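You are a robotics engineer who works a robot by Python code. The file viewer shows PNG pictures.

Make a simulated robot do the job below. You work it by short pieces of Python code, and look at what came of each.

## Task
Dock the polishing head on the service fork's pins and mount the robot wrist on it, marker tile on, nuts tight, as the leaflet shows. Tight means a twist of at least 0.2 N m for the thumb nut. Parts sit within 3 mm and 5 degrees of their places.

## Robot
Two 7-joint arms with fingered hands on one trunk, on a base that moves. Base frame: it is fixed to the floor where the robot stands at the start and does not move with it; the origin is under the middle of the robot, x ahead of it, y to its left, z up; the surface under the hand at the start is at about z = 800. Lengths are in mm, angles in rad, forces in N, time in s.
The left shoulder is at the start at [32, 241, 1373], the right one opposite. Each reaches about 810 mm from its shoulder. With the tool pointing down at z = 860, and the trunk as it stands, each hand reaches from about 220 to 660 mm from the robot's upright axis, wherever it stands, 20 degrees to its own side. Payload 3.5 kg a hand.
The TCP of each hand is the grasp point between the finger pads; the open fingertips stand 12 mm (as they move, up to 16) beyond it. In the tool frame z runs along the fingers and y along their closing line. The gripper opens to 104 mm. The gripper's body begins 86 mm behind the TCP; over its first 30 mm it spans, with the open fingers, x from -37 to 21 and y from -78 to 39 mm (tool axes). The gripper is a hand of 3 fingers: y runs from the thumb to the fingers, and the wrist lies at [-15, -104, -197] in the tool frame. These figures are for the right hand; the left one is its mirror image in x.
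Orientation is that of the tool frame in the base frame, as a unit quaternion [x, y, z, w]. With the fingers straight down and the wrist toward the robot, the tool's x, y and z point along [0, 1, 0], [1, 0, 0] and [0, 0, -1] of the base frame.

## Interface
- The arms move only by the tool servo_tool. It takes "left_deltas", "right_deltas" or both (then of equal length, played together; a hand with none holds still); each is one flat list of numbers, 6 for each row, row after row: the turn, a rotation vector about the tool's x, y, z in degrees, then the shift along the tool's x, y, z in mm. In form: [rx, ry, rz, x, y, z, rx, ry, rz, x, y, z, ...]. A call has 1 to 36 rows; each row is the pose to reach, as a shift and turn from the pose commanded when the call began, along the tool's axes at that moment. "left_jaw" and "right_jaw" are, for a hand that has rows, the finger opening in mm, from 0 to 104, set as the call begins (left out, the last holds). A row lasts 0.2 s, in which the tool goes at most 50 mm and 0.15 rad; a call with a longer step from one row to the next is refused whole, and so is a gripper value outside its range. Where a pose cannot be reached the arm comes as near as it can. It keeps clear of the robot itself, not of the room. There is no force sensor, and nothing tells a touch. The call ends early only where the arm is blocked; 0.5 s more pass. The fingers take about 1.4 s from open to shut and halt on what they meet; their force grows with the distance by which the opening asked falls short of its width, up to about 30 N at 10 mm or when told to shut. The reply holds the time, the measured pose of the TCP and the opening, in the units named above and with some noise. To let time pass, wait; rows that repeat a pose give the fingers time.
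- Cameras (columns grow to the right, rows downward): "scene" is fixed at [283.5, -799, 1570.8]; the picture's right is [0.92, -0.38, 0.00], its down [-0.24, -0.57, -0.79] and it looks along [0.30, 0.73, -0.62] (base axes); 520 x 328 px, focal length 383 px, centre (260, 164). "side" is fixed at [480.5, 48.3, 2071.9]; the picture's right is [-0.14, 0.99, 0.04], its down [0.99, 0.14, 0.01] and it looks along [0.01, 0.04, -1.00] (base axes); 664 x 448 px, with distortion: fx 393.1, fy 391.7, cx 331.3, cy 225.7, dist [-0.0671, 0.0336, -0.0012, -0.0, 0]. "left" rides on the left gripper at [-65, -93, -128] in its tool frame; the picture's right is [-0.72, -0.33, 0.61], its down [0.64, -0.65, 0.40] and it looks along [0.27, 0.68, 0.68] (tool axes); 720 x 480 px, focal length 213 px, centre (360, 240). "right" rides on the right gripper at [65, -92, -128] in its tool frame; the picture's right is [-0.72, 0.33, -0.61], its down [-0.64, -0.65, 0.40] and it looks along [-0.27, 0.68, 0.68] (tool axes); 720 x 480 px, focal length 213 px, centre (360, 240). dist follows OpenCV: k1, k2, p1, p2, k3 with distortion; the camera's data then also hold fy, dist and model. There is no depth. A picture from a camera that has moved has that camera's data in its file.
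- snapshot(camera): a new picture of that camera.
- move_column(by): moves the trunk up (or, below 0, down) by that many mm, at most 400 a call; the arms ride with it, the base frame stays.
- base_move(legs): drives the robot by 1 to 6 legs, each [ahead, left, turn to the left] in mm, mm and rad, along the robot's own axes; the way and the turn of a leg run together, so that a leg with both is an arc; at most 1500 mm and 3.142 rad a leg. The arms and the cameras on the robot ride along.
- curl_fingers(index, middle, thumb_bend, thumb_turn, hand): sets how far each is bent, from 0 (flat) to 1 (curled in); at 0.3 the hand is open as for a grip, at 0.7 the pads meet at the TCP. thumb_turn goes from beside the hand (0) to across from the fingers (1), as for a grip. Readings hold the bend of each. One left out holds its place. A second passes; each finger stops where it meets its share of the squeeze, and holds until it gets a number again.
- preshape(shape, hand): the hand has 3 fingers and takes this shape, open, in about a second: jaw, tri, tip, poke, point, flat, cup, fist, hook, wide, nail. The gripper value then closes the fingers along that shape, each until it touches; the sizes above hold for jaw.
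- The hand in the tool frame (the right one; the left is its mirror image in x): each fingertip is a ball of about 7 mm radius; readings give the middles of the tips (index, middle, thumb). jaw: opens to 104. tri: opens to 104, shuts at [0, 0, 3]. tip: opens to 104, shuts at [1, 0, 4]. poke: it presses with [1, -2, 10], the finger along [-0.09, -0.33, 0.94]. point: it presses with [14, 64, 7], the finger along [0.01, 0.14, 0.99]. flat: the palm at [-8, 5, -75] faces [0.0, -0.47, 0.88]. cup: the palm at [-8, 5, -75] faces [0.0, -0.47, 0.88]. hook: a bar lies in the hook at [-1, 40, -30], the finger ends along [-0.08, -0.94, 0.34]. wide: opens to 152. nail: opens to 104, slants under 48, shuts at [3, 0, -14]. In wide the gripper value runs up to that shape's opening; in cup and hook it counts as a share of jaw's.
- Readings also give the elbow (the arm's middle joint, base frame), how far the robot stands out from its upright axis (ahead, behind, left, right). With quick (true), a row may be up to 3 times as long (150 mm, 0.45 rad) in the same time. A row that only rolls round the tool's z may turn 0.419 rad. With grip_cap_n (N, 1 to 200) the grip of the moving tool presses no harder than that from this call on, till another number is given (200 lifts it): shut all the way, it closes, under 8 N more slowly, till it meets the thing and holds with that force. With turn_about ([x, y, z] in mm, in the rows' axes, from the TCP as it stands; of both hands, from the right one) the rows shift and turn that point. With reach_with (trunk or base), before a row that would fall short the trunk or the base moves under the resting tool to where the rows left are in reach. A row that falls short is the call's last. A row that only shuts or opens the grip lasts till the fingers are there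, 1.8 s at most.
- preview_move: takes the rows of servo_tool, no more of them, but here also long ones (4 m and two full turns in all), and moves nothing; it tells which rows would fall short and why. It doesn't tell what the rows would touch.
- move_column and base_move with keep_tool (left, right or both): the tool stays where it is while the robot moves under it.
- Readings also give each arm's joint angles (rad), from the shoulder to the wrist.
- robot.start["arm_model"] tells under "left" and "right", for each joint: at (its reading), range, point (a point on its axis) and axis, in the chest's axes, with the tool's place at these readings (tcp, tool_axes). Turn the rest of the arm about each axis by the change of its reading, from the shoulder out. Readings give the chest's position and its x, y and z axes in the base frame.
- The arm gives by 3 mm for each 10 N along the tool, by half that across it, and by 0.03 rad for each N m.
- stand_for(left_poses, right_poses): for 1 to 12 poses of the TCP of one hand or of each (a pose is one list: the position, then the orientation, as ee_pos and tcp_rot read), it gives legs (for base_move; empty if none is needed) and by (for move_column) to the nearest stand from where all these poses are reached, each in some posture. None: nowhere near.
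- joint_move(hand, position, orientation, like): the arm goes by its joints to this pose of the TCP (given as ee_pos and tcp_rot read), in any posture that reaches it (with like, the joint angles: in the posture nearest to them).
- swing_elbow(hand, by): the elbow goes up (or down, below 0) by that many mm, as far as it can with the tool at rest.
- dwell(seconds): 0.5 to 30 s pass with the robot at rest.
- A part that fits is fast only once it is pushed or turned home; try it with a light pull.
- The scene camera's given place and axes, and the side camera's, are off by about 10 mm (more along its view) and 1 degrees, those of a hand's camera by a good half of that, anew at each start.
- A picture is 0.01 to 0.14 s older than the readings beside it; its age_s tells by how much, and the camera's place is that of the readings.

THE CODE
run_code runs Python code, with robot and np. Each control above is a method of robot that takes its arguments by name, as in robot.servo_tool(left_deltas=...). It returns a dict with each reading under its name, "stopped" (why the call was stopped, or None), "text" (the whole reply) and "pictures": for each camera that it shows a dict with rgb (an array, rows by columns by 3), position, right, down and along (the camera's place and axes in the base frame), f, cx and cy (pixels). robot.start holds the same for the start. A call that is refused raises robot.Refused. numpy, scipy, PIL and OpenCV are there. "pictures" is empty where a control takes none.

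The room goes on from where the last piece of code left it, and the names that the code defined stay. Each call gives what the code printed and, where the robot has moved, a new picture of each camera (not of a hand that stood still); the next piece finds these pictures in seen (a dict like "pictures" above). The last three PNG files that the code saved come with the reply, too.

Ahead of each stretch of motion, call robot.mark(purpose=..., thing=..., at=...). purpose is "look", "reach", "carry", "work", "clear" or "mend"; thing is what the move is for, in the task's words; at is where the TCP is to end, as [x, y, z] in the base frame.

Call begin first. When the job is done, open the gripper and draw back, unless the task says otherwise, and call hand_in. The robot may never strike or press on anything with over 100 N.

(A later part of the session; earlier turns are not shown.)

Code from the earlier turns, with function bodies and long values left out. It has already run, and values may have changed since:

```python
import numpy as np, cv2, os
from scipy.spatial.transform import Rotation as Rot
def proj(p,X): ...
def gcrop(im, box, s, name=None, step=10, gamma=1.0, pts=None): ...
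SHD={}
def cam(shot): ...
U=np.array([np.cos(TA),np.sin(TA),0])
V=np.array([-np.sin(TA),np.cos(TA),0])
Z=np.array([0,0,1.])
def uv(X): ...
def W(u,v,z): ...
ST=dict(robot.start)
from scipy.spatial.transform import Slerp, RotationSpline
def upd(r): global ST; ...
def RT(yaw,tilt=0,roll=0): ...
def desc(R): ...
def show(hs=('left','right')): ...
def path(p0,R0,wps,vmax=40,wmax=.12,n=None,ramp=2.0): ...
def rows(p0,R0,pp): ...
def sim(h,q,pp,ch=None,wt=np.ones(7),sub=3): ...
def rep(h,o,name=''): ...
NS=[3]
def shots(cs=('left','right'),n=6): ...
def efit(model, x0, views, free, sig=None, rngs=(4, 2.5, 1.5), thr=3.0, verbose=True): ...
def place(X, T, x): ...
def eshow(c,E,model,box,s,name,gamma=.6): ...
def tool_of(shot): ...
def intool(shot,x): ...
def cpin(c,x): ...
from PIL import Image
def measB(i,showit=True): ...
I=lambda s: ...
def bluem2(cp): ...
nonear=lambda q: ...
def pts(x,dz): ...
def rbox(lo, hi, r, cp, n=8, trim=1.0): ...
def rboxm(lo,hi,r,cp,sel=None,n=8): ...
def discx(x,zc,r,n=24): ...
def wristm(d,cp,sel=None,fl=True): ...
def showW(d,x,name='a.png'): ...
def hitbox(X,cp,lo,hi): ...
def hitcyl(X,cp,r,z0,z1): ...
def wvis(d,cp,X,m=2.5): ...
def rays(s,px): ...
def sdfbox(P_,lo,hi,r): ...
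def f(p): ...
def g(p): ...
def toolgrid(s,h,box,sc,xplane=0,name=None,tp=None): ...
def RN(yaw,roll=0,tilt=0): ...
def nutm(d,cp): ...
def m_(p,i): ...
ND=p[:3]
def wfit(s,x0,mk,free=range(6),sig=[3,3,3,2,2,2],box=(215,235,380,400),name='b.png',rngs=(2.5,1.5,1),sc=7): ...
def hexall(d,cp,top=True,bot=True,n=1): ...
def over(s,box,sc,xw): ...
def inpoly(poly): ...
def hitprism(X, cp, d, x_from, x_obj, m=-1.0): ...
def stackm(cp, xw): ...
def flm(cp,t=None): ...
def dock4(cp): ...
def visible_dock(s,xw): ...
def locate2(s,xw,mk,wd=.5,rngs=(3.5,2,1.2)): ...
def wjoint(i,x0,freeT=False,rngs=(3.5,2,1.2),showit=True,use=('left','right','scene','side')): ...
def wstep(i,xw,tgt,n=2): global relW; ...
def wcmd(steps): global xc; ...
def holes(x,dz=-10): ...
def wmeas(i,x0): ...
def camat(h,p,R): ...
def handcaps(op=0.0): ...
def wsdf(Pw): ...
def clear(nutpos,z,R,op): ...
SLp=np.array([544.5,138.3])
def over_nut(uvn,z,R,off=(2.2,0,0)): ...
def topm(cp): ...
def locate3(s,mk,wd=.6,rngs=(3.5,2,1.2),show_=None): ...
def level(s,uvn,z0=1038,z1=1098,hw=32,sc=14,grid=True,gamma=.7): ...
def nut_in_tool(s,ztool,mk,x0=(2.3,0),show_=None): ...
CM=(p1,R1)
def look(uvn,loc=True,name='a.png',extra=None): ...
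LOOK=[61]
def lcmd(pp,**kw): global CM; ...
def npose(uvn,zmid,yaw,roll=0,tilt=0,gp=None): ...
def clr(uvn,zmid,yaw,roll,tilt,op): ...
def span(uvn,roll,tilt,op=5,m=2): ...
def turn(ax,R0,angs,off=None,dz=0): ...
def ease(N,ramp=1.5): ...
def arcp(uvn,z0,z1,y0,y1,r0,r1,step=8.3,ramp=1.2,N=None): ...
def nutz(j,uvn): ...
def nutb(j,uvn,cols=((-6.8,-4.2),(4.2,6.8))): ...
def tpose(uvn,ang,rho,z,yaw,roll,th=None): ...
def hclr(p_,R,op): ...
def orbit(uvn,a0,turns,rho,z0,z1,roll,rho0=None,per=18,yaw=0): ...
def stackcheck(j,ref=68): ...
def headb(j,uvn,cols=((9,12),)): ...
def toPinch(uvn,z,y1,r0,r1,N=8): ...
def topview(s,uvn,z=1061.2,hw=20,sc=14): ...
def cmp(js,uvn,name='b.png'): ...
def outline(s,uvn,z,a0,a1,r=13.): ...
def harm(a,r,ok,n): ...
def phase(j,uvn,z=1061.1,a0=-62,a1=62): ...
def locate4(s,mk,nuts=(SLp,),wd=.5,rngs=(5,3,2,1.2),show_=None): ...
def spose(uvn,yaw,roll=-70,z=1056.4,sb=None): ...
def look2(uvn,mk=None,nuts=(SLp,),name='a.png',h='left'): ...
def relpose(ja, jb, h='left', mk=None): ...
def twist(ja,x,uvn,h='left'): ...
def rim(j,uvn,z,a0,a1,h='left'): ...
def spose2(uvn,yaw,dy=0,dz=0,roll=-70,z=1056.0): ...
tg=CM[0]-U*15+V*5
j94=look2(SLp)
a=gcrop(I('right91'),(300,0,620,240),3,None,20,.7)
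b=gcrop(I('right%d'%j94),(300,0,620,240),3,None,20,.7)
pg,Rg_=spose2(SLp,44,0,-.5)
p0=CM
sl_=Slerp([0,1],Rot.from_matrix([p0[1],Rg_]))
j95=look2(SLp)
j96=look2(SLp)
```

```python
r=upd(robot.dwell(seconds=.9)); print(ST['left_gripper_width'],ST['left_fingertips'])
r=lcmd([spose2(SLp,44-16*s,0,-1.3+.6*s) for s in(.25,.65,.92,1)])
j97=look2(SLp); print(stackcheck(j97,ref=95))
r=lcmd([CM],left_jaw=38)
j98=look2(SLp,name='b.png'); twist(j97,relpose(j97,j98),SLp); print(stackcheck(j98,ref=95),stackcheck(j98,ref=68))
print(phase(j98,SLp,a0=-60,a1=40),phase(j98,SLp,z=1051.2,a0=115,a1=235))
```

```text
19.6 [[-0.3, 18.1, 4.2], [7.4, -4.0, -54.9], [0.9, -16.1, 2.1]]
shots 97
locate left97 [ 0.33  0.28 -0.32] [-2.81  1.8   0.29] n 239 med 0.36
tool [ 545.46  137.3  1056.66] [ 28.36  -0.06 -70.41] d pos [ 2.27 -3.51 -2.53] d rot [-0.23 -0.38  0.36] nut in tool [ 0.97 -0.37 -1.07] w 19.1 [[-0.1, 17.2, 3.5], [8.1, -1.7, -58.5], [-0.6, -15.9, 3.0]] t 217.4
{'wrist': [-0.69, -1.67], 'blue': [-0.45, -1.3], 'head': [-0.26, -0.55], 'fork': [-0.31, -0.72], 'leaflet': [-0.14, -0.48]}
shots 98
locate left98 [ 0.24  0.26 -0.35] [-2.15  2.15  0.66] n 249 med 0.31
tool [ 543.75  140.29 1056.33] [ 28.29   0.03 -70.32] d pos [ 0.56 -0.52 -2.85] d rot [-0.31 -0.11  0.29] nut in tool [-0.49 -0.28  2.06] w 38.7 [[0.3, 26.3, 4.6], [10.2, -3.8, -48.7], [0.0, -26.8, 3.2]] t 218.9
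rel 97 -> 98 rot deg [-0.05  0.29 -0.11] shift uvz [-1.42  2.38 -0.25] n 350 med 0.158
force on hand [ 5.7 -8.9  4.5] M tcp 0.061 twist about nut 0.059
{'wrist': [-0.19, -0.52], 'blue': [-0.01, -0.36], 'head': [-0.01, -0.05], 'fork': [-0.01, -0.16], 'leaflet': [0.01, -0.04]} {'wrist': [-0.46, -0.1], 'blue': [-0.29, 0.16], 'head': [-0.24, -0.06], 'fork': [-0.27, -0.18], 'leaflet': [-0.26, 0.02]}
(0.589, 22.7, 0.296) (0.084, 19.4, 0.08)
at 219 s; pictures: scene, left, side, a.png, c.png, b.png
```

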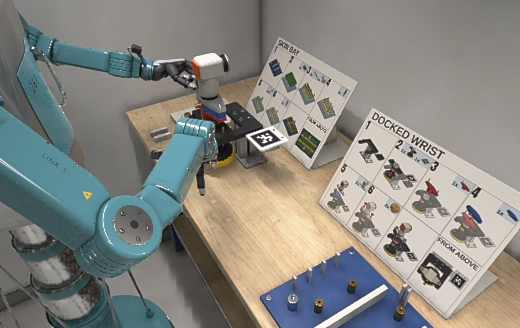

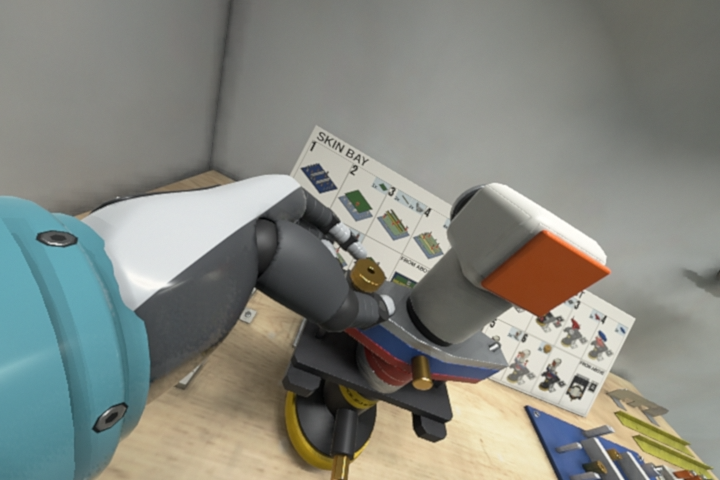

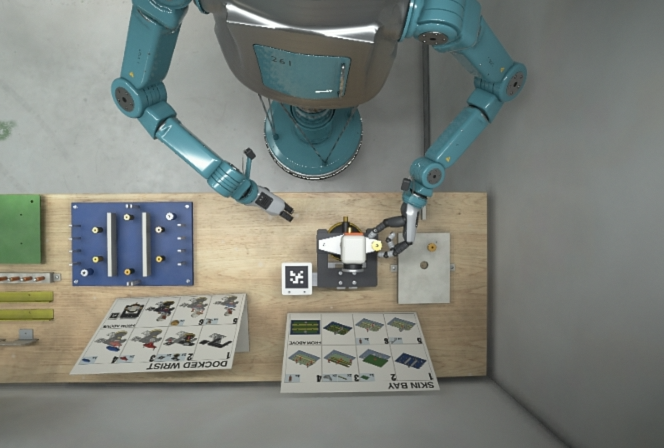

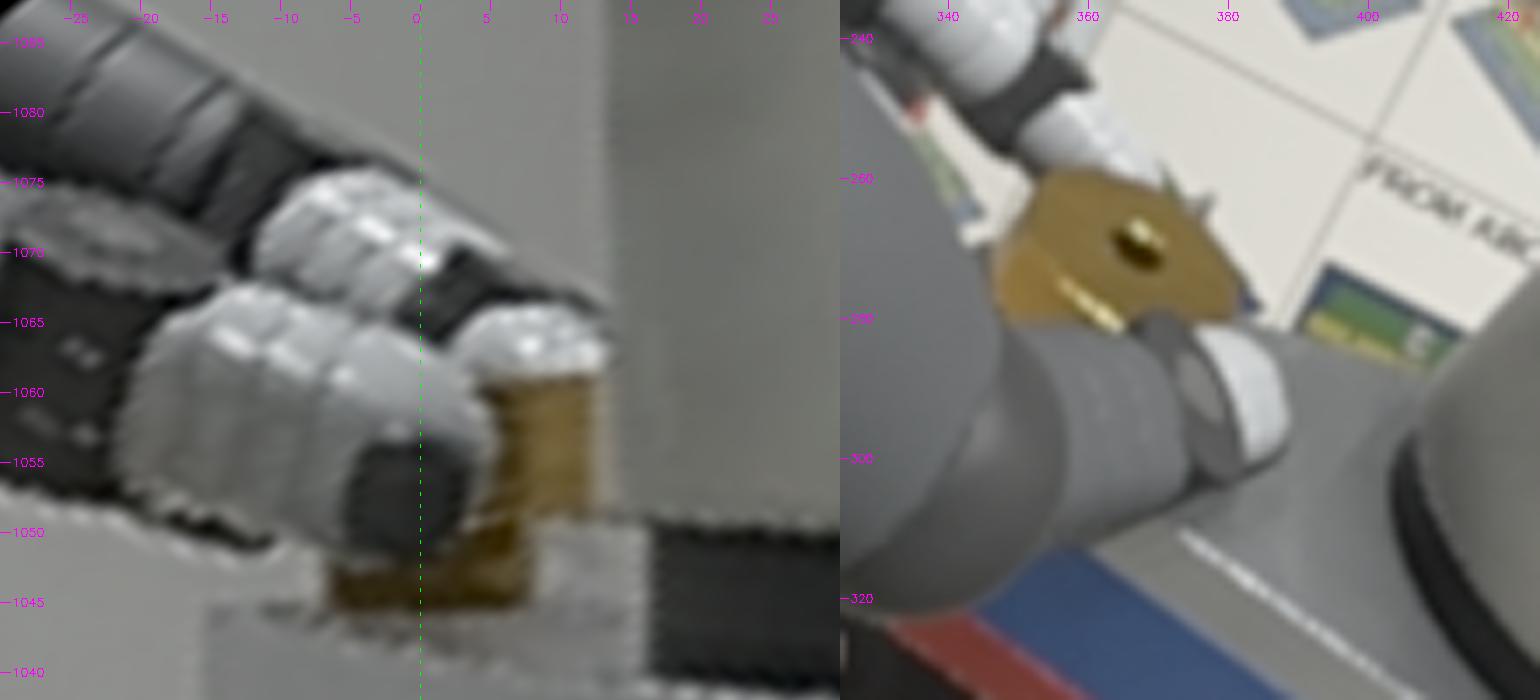

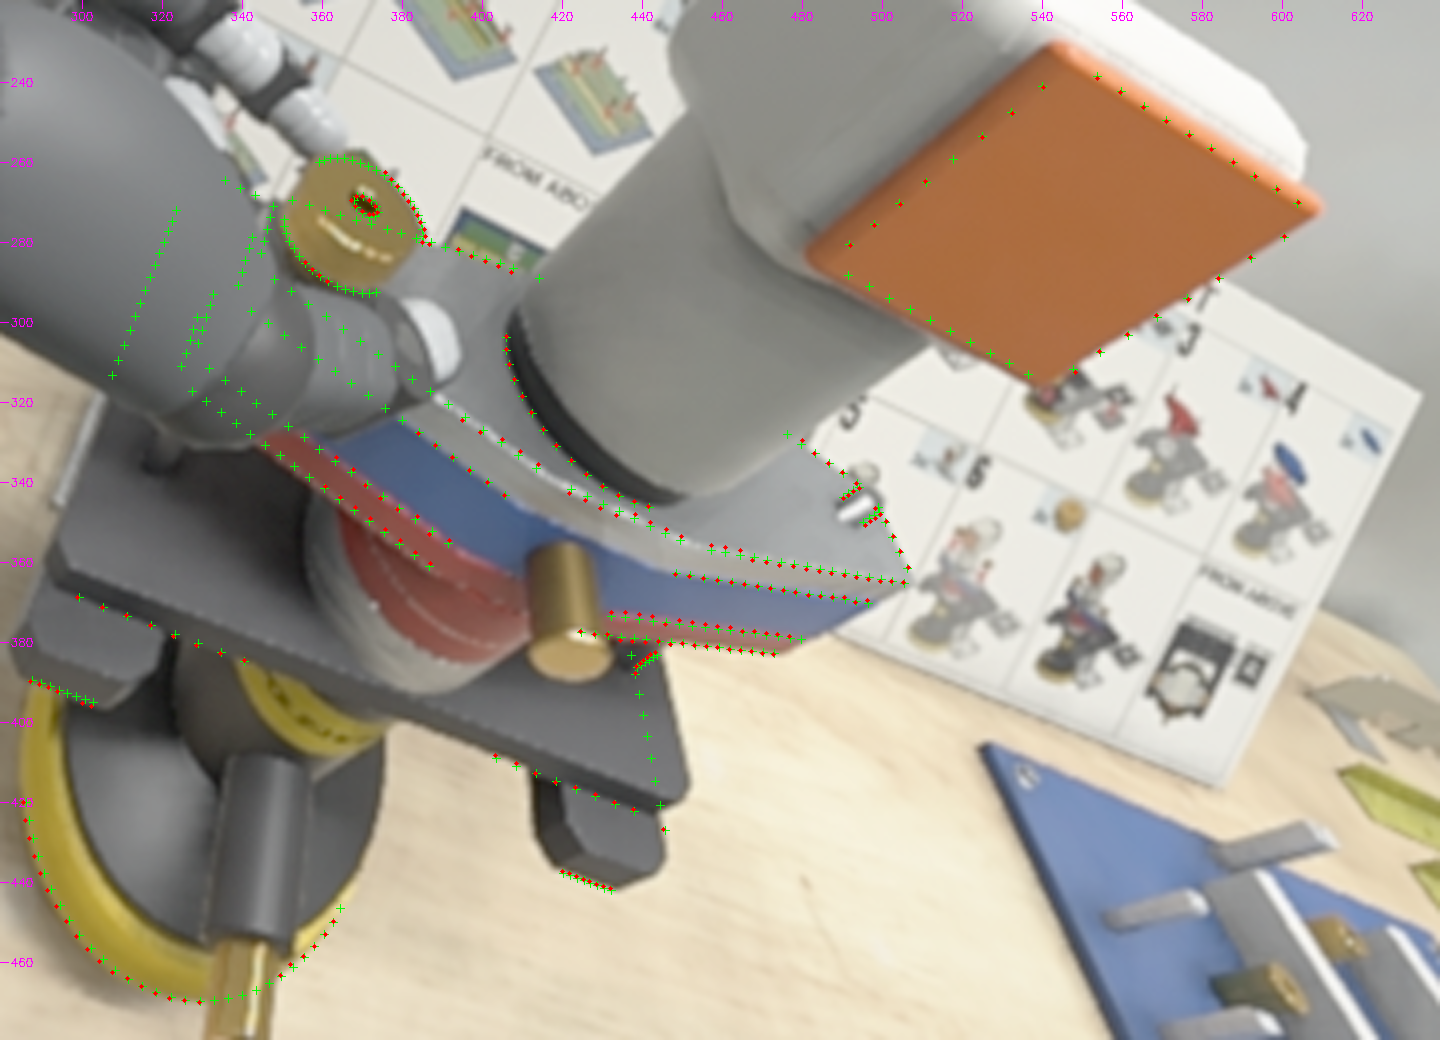

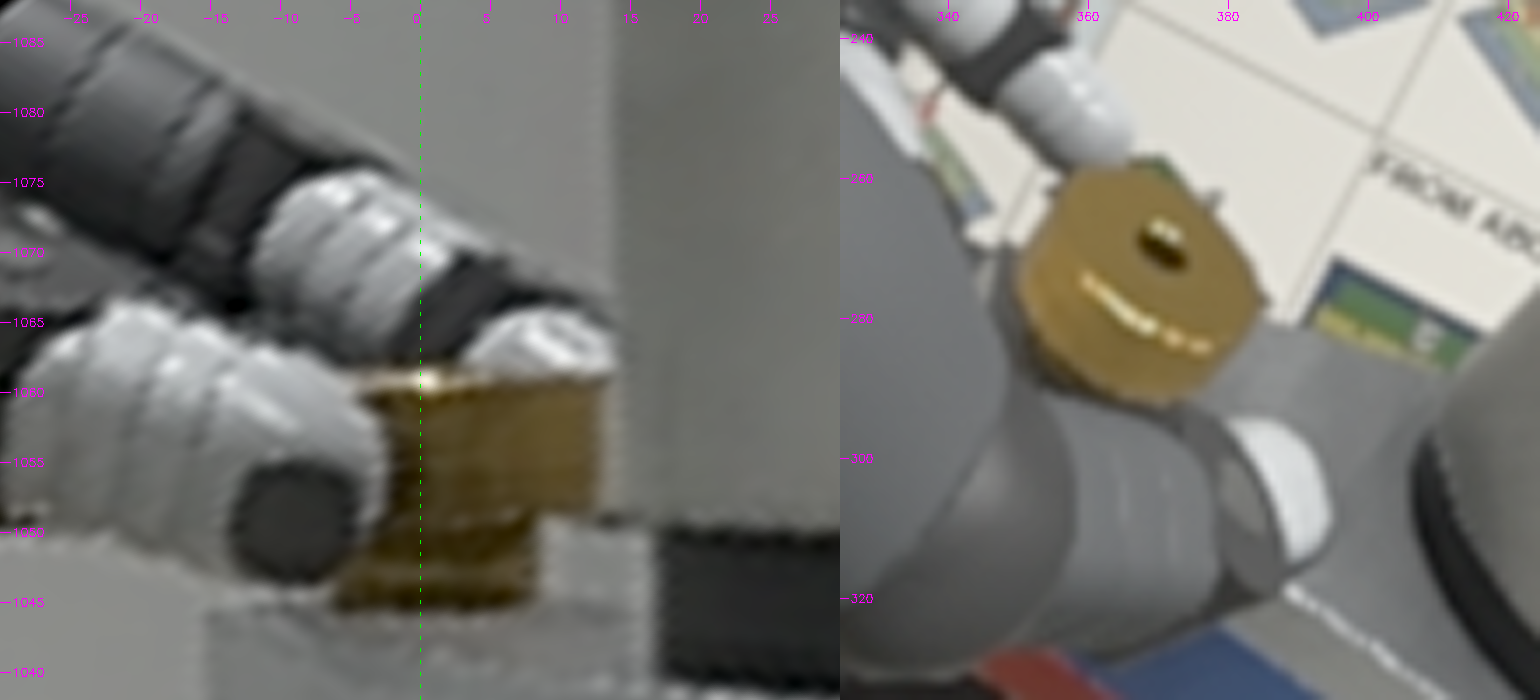

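```python
SB=np.array([-.6,1.0,2.7])
robot.mark(purpose='work',thing='first thumb nut: final twist',at=[float(x) for x in spose2(SLp,44,0,.2)[0]])
r=lcmd([spose2(SLp,28+42*s,0,-.7+.9*s) for s in ease(7,1.5)])
j99=look2(SLp); print(phase(j99,SLp,a0=-30,a1=90),phase(j99,SLp,z=1051.2,a0=150,a1=270))
```

```text
shots 99
locate left99 [ 0.16 -0.5  -0.23] [-0.56  0.78  1.92] n 195 med 0.32
tool [ 541.21  139.23 1057.79] [ 70.72   0.08 -69.77] d pos [ 0.14 -1.09 -2.  ] d rot [-0.19  0.27  0.72] nut in tool [0.41 0.21 3.78] w 38.5 [[0.3, 26.3, 4.6], [9.3, -4.0, -47.4], [0.0, -26.8, 3.2]] t 220.8
(0.07, 23.8, 0.056) (0.187, 26.4, 0.068)
at 221 s; pictures: scene, left, side, c.png, a.png
```

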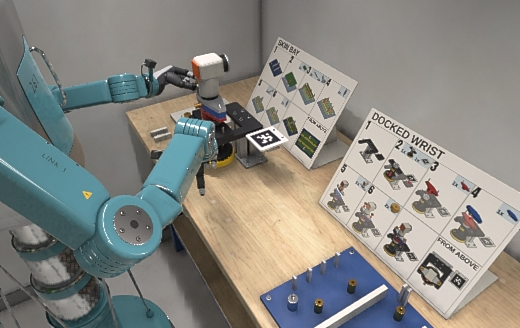

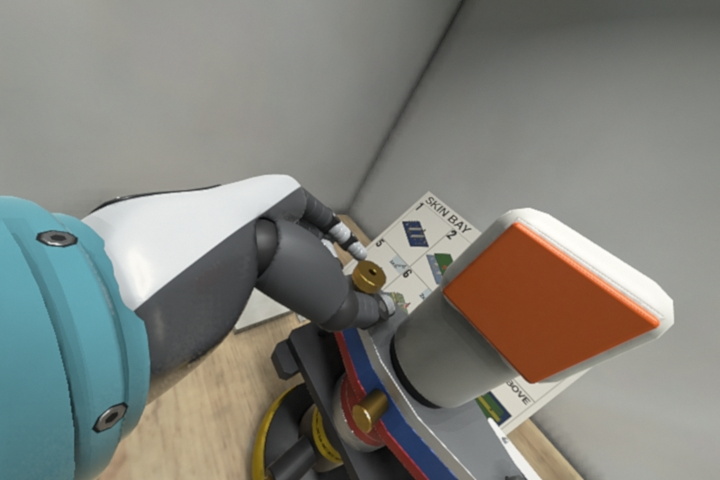

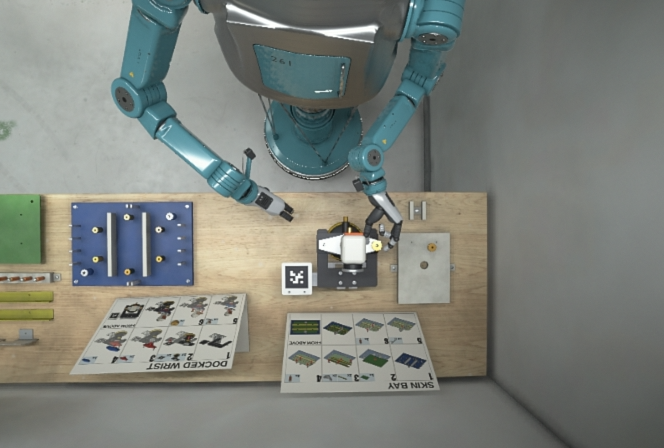

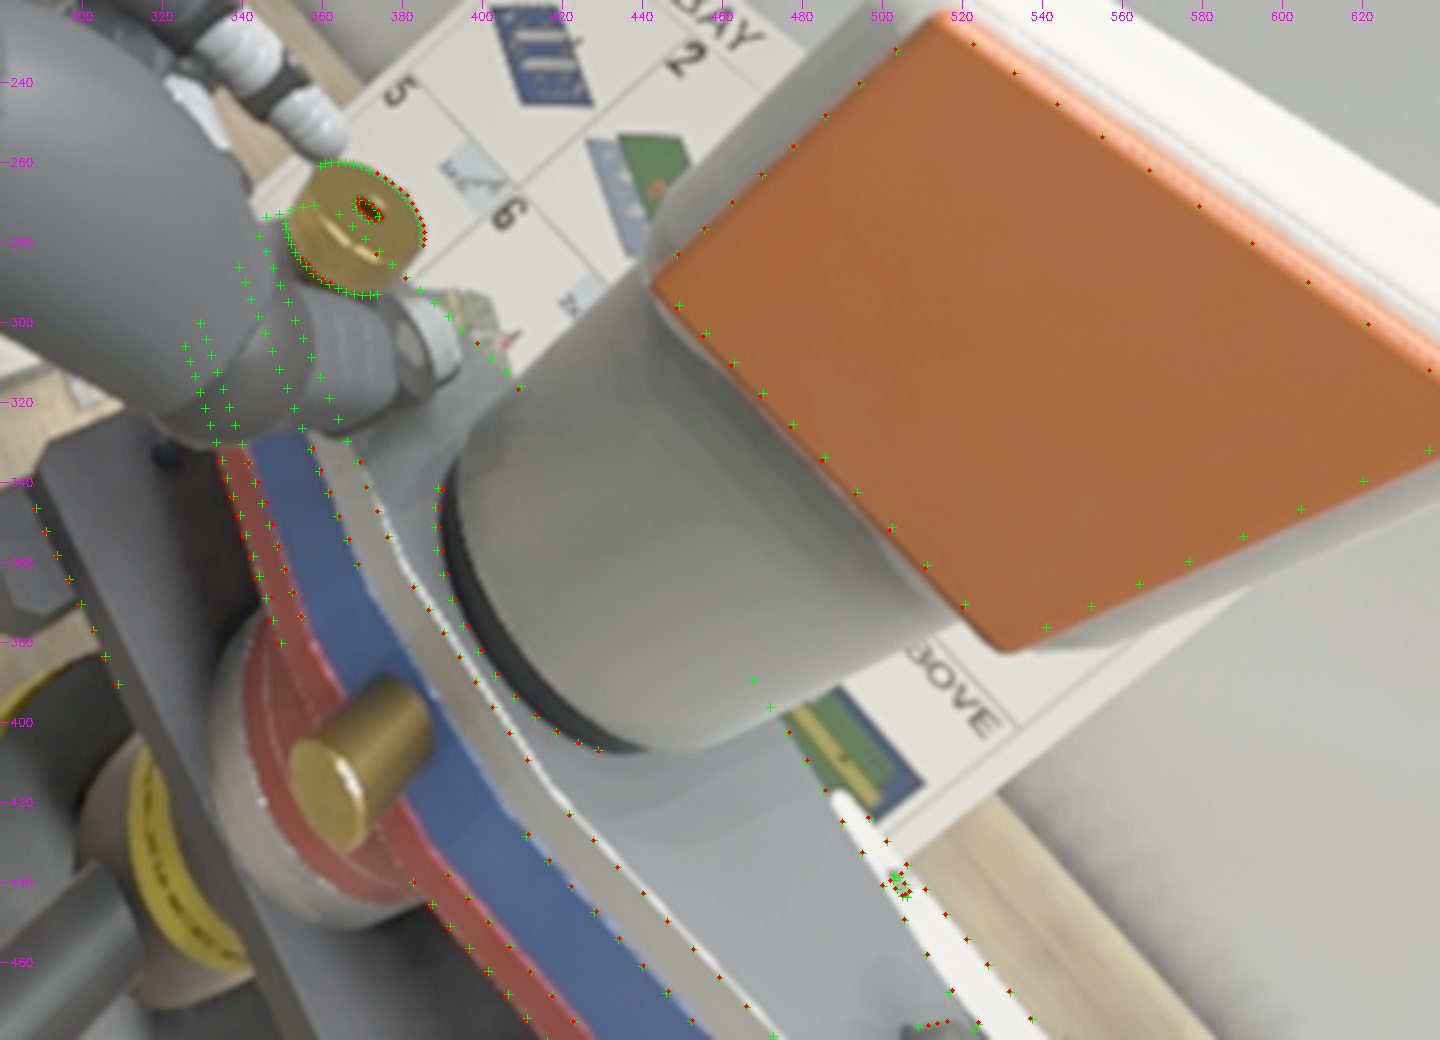

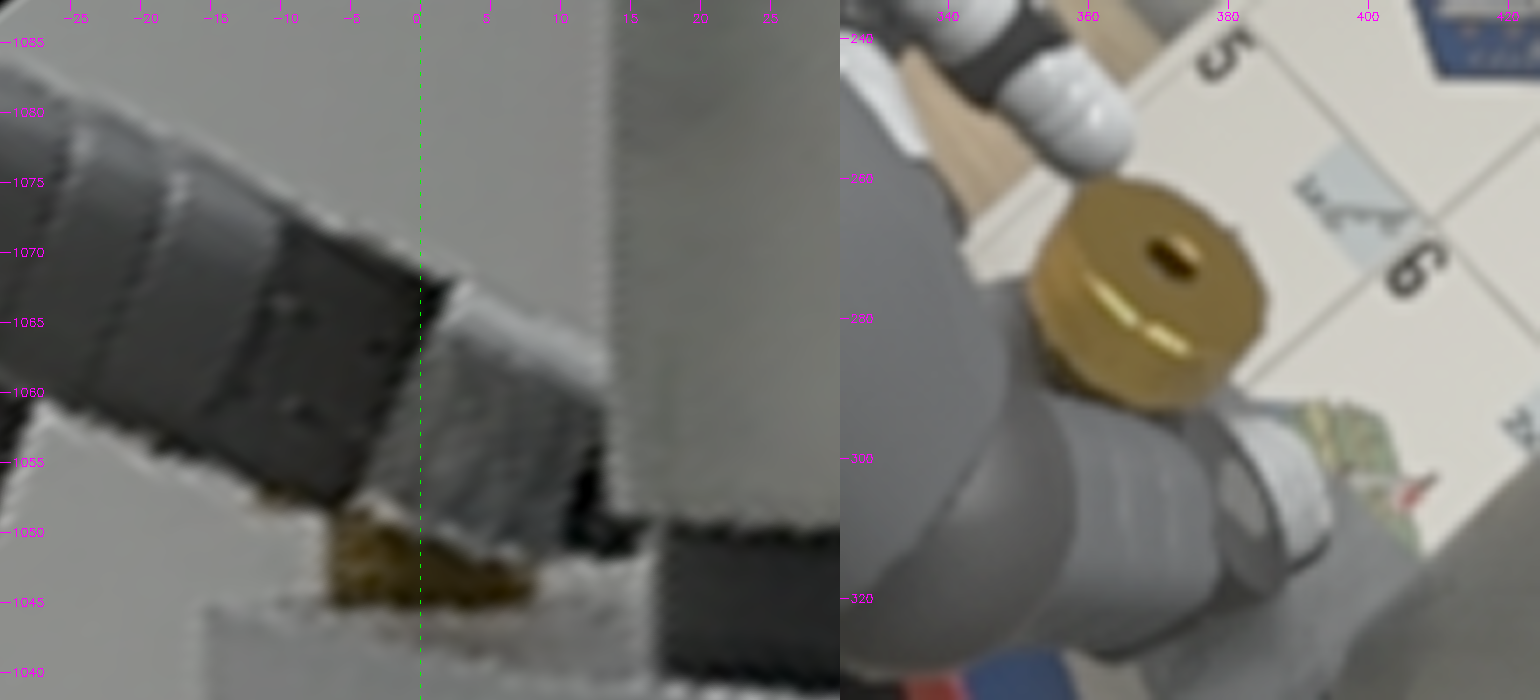

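```python
r=lcmd([CM],left_jaw=0,grip_cap_n=200); print(ST['left_gripper_width'],ST['left_fingertips'])
r=lcmd([spose2(SLp,70-26*s,0,.2-.6*min(1,2*s)) for s in(.2,.51,.82,.97,1)])
j100=look2(SLp); print(stackcheck(j100,ref=99))
r=upd(robot.dwell(seconds=.6))
j=NS[0]; shots(('left',),6); SHD['left%d'%j]=SHD['left%d'%j100].copy(); x1=relpose(j100,j); j101=j
r=lcmd([CM],left_jaw=38)
j102=look2(SLp,name='b.png'); twist(j100,relpose(j100,j102),SLp); twist(j100,relpose(j101,j102),SLp); print(stackcheck(j102,ref=68))
print(phase(j102,SLp,a0=-50,a1=60),phase(j102,SLp,z=1051.2,a0=130,a1=250))
ims=[gcrop(I('left%d'%k),(346,254,392,298),14,None,100,.8) for k in(j95,j100,j102)]
Image.fromarray(np.hstack(ims)).save('c.png')
```

```text
20.8 [[-1.6, 18.0, 3.0], [9.6, -4.5, -53.1], [-0.3, -16.4, 3.3]]
shots 100
locate left100 [ 0.02  0.12 -0.31] [-1.3   1.51  0.58] n 245 med 0.35
tool [ 543.27  140.91 1057.33] [ 44.58  -0.01 -70.26] d pos [ 1.06 -0.15 -2.26] d rot [-0.14 -0.22  0.58] nut in tool [ 0.24 -0.95  2.98] w 20.3 [[0.3, 16.9, 3.3], [9.5, -1.9, -58.6], [-1.7, -16.8, 2.7]] t 223.9
{'wrist': [0.03, -0.34], 'blue': [-0.07, -0.15], 'head': [0.03, 0.02], 'fork': [-0.02, -0.13], 'leaflet': [0.06, -0.08]}
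shots 101
rel 100 -> 101 rot deg [-0.09  0.07  0.07] shift uvz [-0.07  0.   -0.13] n 350 med 0.06
shots 102
locate left102 [ 0.27  0.22 -0.28] [-1.72  0.41  0.75] n 243 med 0.28
tool [ 543.12  140.64 1057.9 ] [ 44.14  -0.02 -70.47] d pos [ 0.92 -0.42 -1.69] d rot [-0.23 -0.41  0.14] nut in tool [ 0.81 -0.64  3.09] w 38.3 [[0.0, 25.6, 3.9], [8.9, -4.4, -47.9], [-0.4, -27.3, 3.4]] t 226.1
rel 100 -> 102 rot deg [-0.08 -0.05 -0.49] shift uvz [ 0.23 -0.61  0.47] n 350 med 0.056
force on hand [-0.6  3.2 -3.6] M tcp 0.287 twist about nut 0.285
rel 101 -> 102 rot deg [ 0.01 -0.12 -0.57] shift uvz [ 0.3 -0.6  0.6] n 339 med 0.096
force on hand [-1.1  3.1 -4.5] M tcp 0.331 twist about nut 0.330
{'wrist': [-0.44, -0.33], 'blue': [-0.32, 0.11], 'head': [-0.31, -0.12], 'fork': [-0.27, -0.17], 'leaflet': [-0.29, 0.03]}
(0.05, 12.0, 0.043) (0.224, 11.5, 0.73)
at 226 s; pictures: scene, left, side, a.png, b.png, c.png
```

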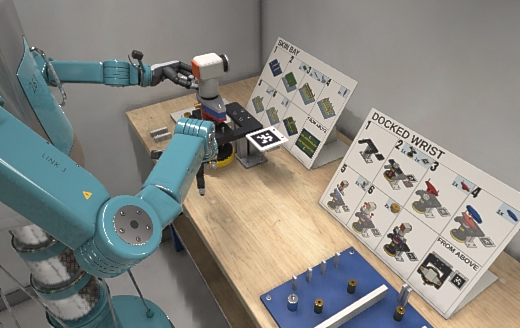

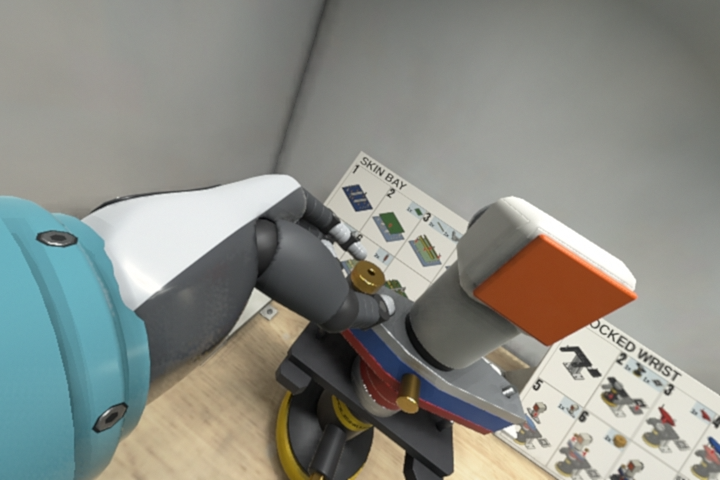

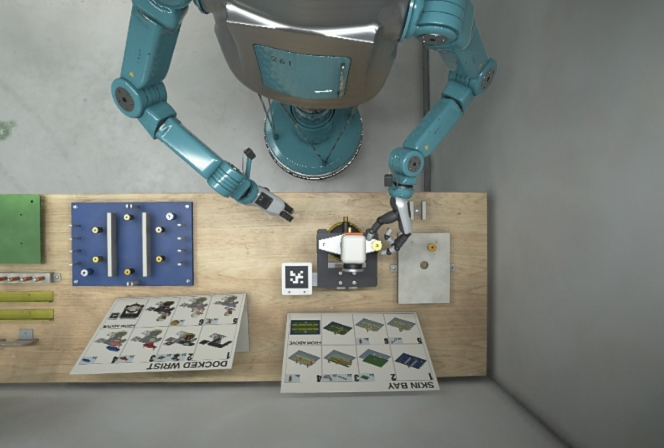

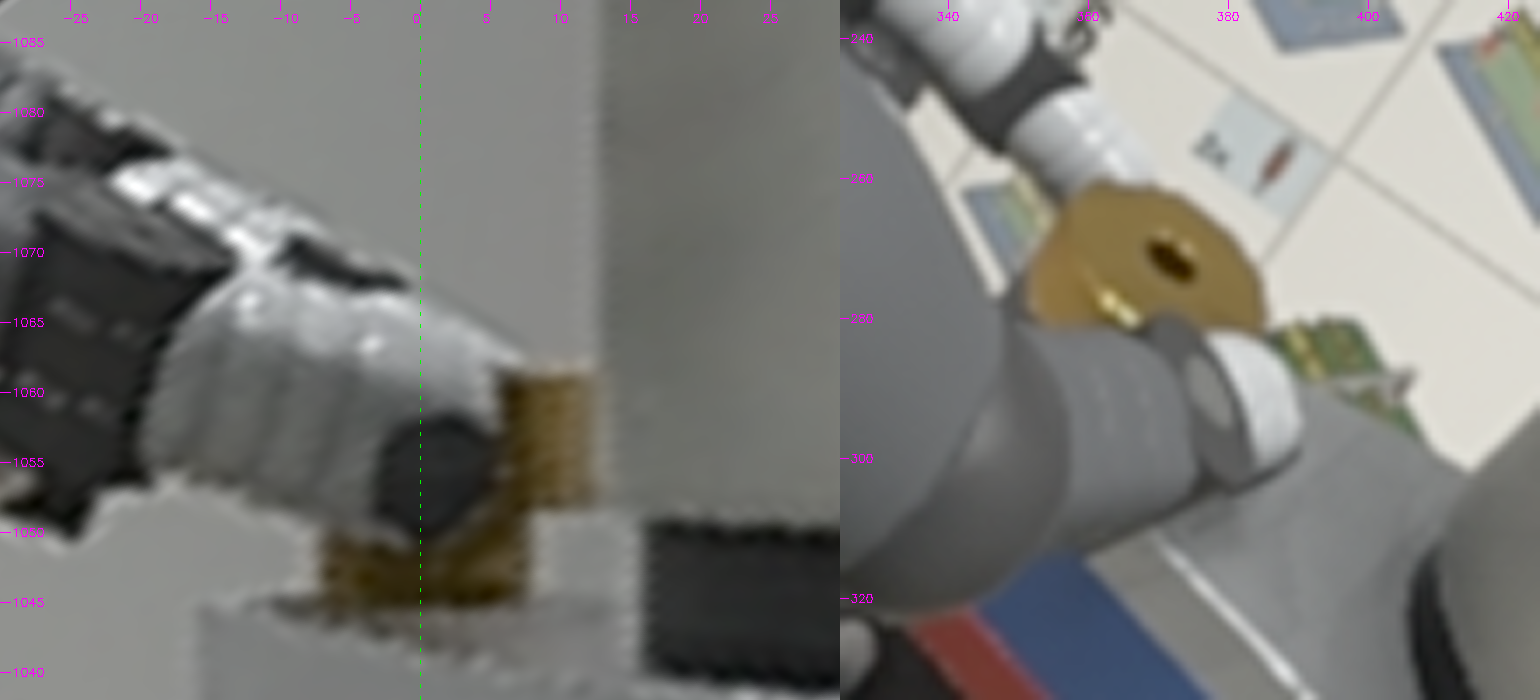

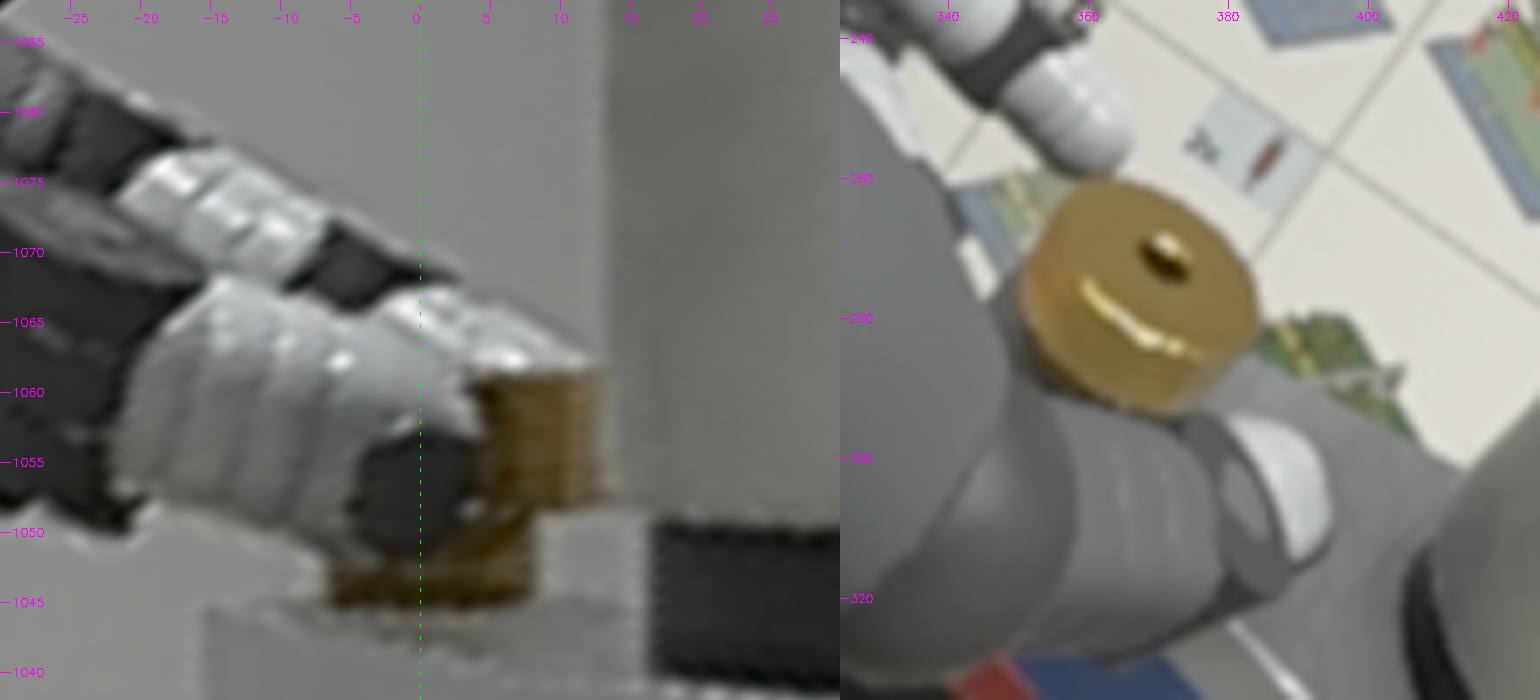

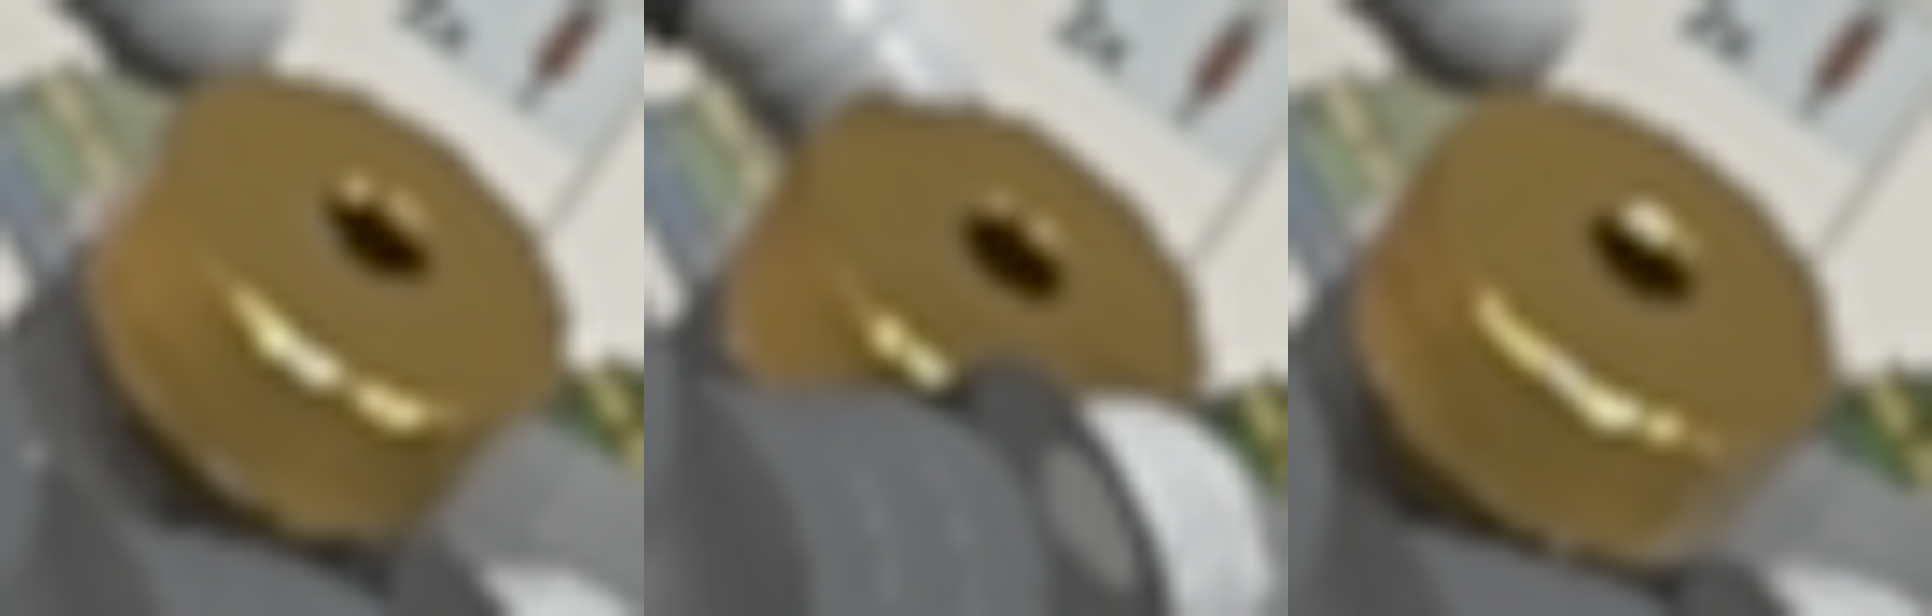

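```python
N2=np.array([565.6,351.8])
ph,Rh=over_nut(N2,872,RT(0))
wp=[(CM[0]-CM[1][:,2]*34+Z*6,CM[1]),(W(520,255,1045),RN(26,-42)),(W(555,335,945),RN(5,-9)),(ph,Rh)]
pp=path(*CM,wp,vmax=36,wmax=.12,ramp=2)
o=sim('left',ST['left_joint angles'],pp); rep('left',o); print(len(pp),[round(uv(b[3])[1]) for a,b in o]); print([uv(p).round().tolist() for p,_ in pp])
print(robot.preview_move(left_deltas=rows(*CM,pp))['text'])
```

```text
elbow vmax 491 zmin 1129 end elbow [ 234.  428. 1221.] wrist vmax 373 q [ 0.54  1.   -1.04  1.28  0.65 -0.48  0.77] margin [0.87 1.06 1.52 0.35 2.07 1.34 0.51]
16 [381, 400, 435, 461, 478, 487, 491, 491, 489, 485, 479, 471, 460, 446, 433, 428]
[[537.0, 146.0, 1064.0], [520.0, 163.0, 1077.0], [517.0, 193.0, 1073.0], [517.0, 210.0, 1067.0], [517.0, 224.0, 1061.0], [518.0, 238.0, 1054.0], [520.0, 253.0, 1046.0], [523.0, 269.0, 1036.0], [528.0, 284.0, 1023.0], [535.0, 299.0, 1008.0], [542.0, 312.0, 990.0], [549.0, 325.0, 969.0], [556.0, 336.0, 941.0], [561.0, 344.0, 907.0], [565.0, 348.0, 881.0], [566.0, 350.0, 872.0]]
every row is in reach
left fingertips at the last pose, as now bent (base frame): [[539.0, 426.0, 866.0], [508.0, 431.0, 918.0], [486.0, 419.0, 867.0]]
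at 226 s; pictures: scene, side
```

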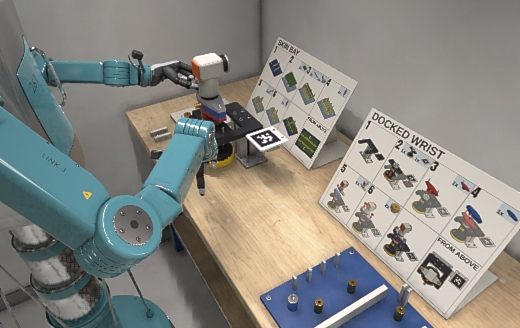

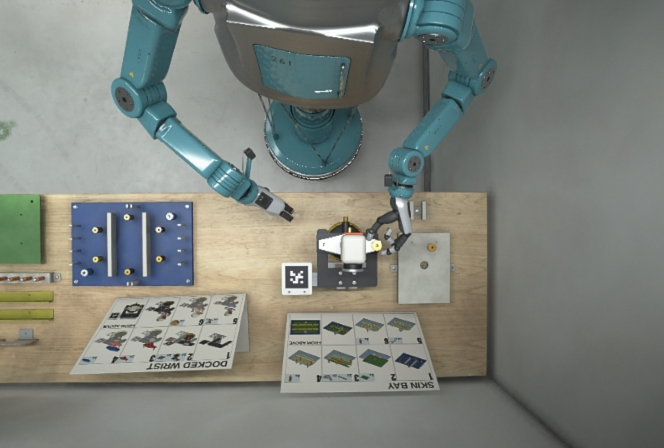

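```python
b0=(CM[0]-CM[1][:,2]*32+Z*4,RN(47,-66))
for nm,w2,w3 in (('a',(W(530,235,1020),RN(42,-35)),(W(558,325,930),RN(16,-6))),('b',(W(530,225,1010),RN(45,-40)),(W(558,315,925),RN(20,-10))),('c',(W(540,240,1020),RN(40,-25)),(W(560,325,930),RN(14,-2)))):
    pp=path(*CM,[b0,w2,w3,(ph,Rh)],vmax=36,wmax=.12,ramp=2)
    o=sim('left',ST['left_joint angles'],pp); rep('left',o,nm); print(len(pp),[round(uv(b[3])[1]) for a,b in o],min(hclr(*p,10) for p in pp[1:]))
    globals()['pp_'+nm]=pp
```

```text
a elbow vmax 452 zmin 1128 end elbow [ 230.  426. 1214.] wrist vmax 365 q [ 0.49  0.98 -0.96  1.28  0.66 -0.5   0.71] margin [0.97 1.06 1.61 0.3  2.2  0.96 0.56]
16 [380, 398, 420, 434, 442, 447, 450, 452, 452, 451, 448, 445, 440, 434, 428, 426] 46.6
b elbow vmax 446 zmin 1128 end elbow [ 232.  427. 1217.] wrist vmax 365 q [ 0.51  0.99 -1.    1.28  0.66 -0.49  0.74] margin [0.97 1.06 1.57 0.31 2.2  0.99 0.56]
16 [380, 398, 418, 428, 434, 438, 442, 445, 446, 445, 443, 440, 436, 432, 428, 427] 46.6
c elbow vmax 440 zmin 1128 end elbow [ 228.  425. 1212.] wrist vmax 365 q [ 0.47  0.98 -0.93  1.28  0.66 -0.51  0.69] margin [0.96 1.06 1.64 0.3  2.2  0.8  0.56]
17 [380, 397, 418, 430, 437, 440, 440, 439, 439, 439, 439, 439, 438, 437, 433, 428, 425] 46.0
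at 226 s; pictures: none, as the robot has not moved
```

```python
pp=pp_a
chk=[(R_.T@(W(*SLp,1058.4)-p_)).round(1) for p_,R_ in pp[:3]]; print(chk)
assert abs(chk[0][1])<3
robot.mark(purpose='reach',thing='second thumb nut',at=[float(x) for x in ph])
r=lcmd(pp); show(['left'])
r=upd(robot.preshape(shape='jaw',hand='left')); print(ST['left_gripper_width'],ST['left_fingertips'])
j=NS[0]; shots(('left','right'),6); print(stackcheck(j,ref=68))
Image.fromarray(gcrop(I('left%d'%j),(300,220,480,380),7,None,20,.7,pts=proj(cam('left%d'%j),np.array([W(*N2,835.5)])))).save('a.png')
```

```text
[array([ 1.2,  0.3, 12.6]), array([ 0.8, -2.5, 37.6]), array([-14.9, -17.7,  44.5])]
left uvz [567.74 346.46 870.7 ] yaw,tilt,roll [0.03 0.08 0.09] w 38.3 elbow [ 229.01  418.8  1209.  ] q [0.476, 0.969, -0.929, 1.279, 0.651, -0.513, 0.703]
t 229.7 base [45.5, -23.5, -0.001] chest [51.2, -24.7, 1374.8] [0.9995, 0.0013, -0.032]
95.9 [[-6.4, 57.3, 3.1], [10.4, 52.1, 4.1], [-0.3, -58.4, 1.8]]
shots 103
{'wrist': [-0.45, -0.33], 'blue': [-0.31, 0.12], 'head': [-0.25, -0.1], 'fork': [-0.29, 0.07], 'leaflet': [-0.26, -0.0]}
at 231 s; pictures: scene, left, side, a.png
```

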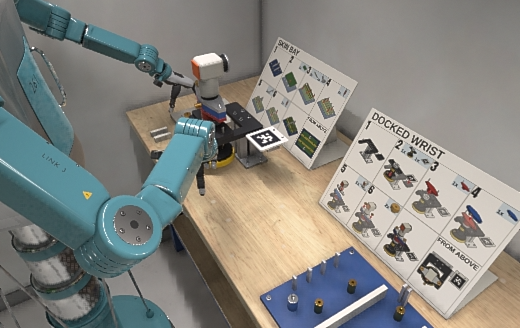

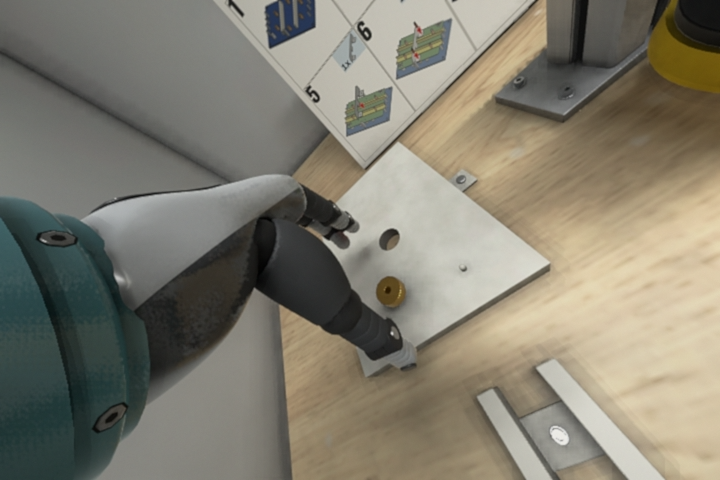

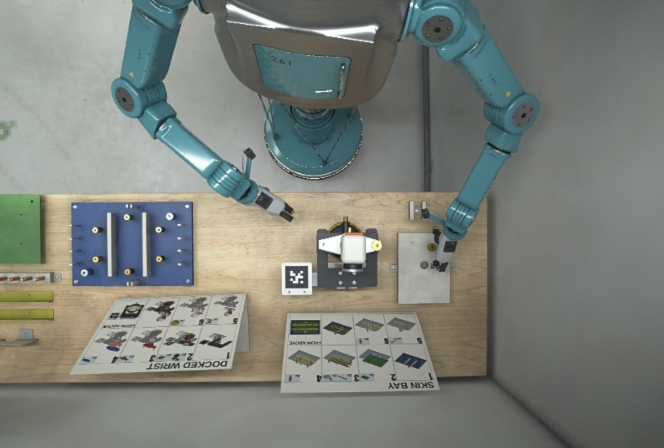

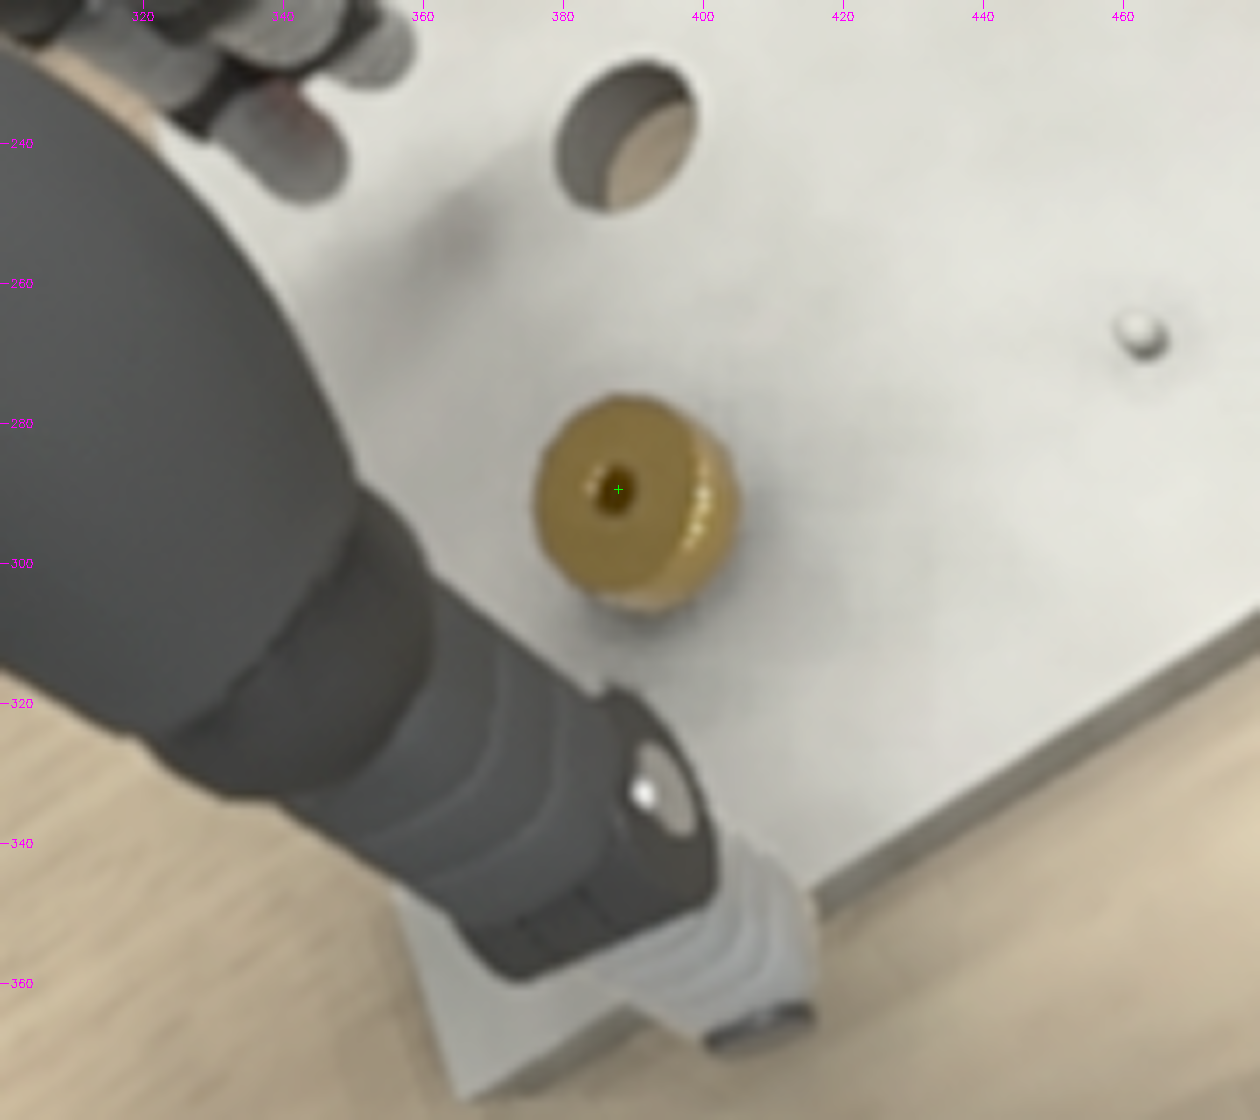

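```python
s='left103'; x=np.r_[N2,835.5,0,0,0]; cp=cpin(cam(s),x)
mod=lambda x,i: place(*nutm(ND,cp),x)
allok=lambda q:np.ones(len(q),bool)
for free in([0,1],[0,1,2]):
    x2,E=efit(mod,x,[(cam(s),allok)],free,rngs=(3,2,1.2),verbose=False); print(free,x2[:3],intool(s,x2)[0])
eshow(cam(s),E[0],mod(x2,0),(365,265,415,315),14,'a.png')
pt,Rt=tool_of(s); print(uv(pt),desc(Rt),uv(CM[0]))
# triangulate with the resting right camera
print(proj(cam('right%d'%LOOK[-1]),np.array([W(*N2,835.5)])))
```

```text
[0, 1] [565.45 352.15 835.5 ] [ 3.59 -1.3  36.85]
[0, 1, 2] [565.09 351.91 836.14] [ 3.35 -1.65 36.2 ]
[566.72 348.43 872.33] [ 0.22 -0.06  0.21] [565.6 349.6 872. ]
[[344.15 100.66]]
at 231 s; pictures: a.png
```

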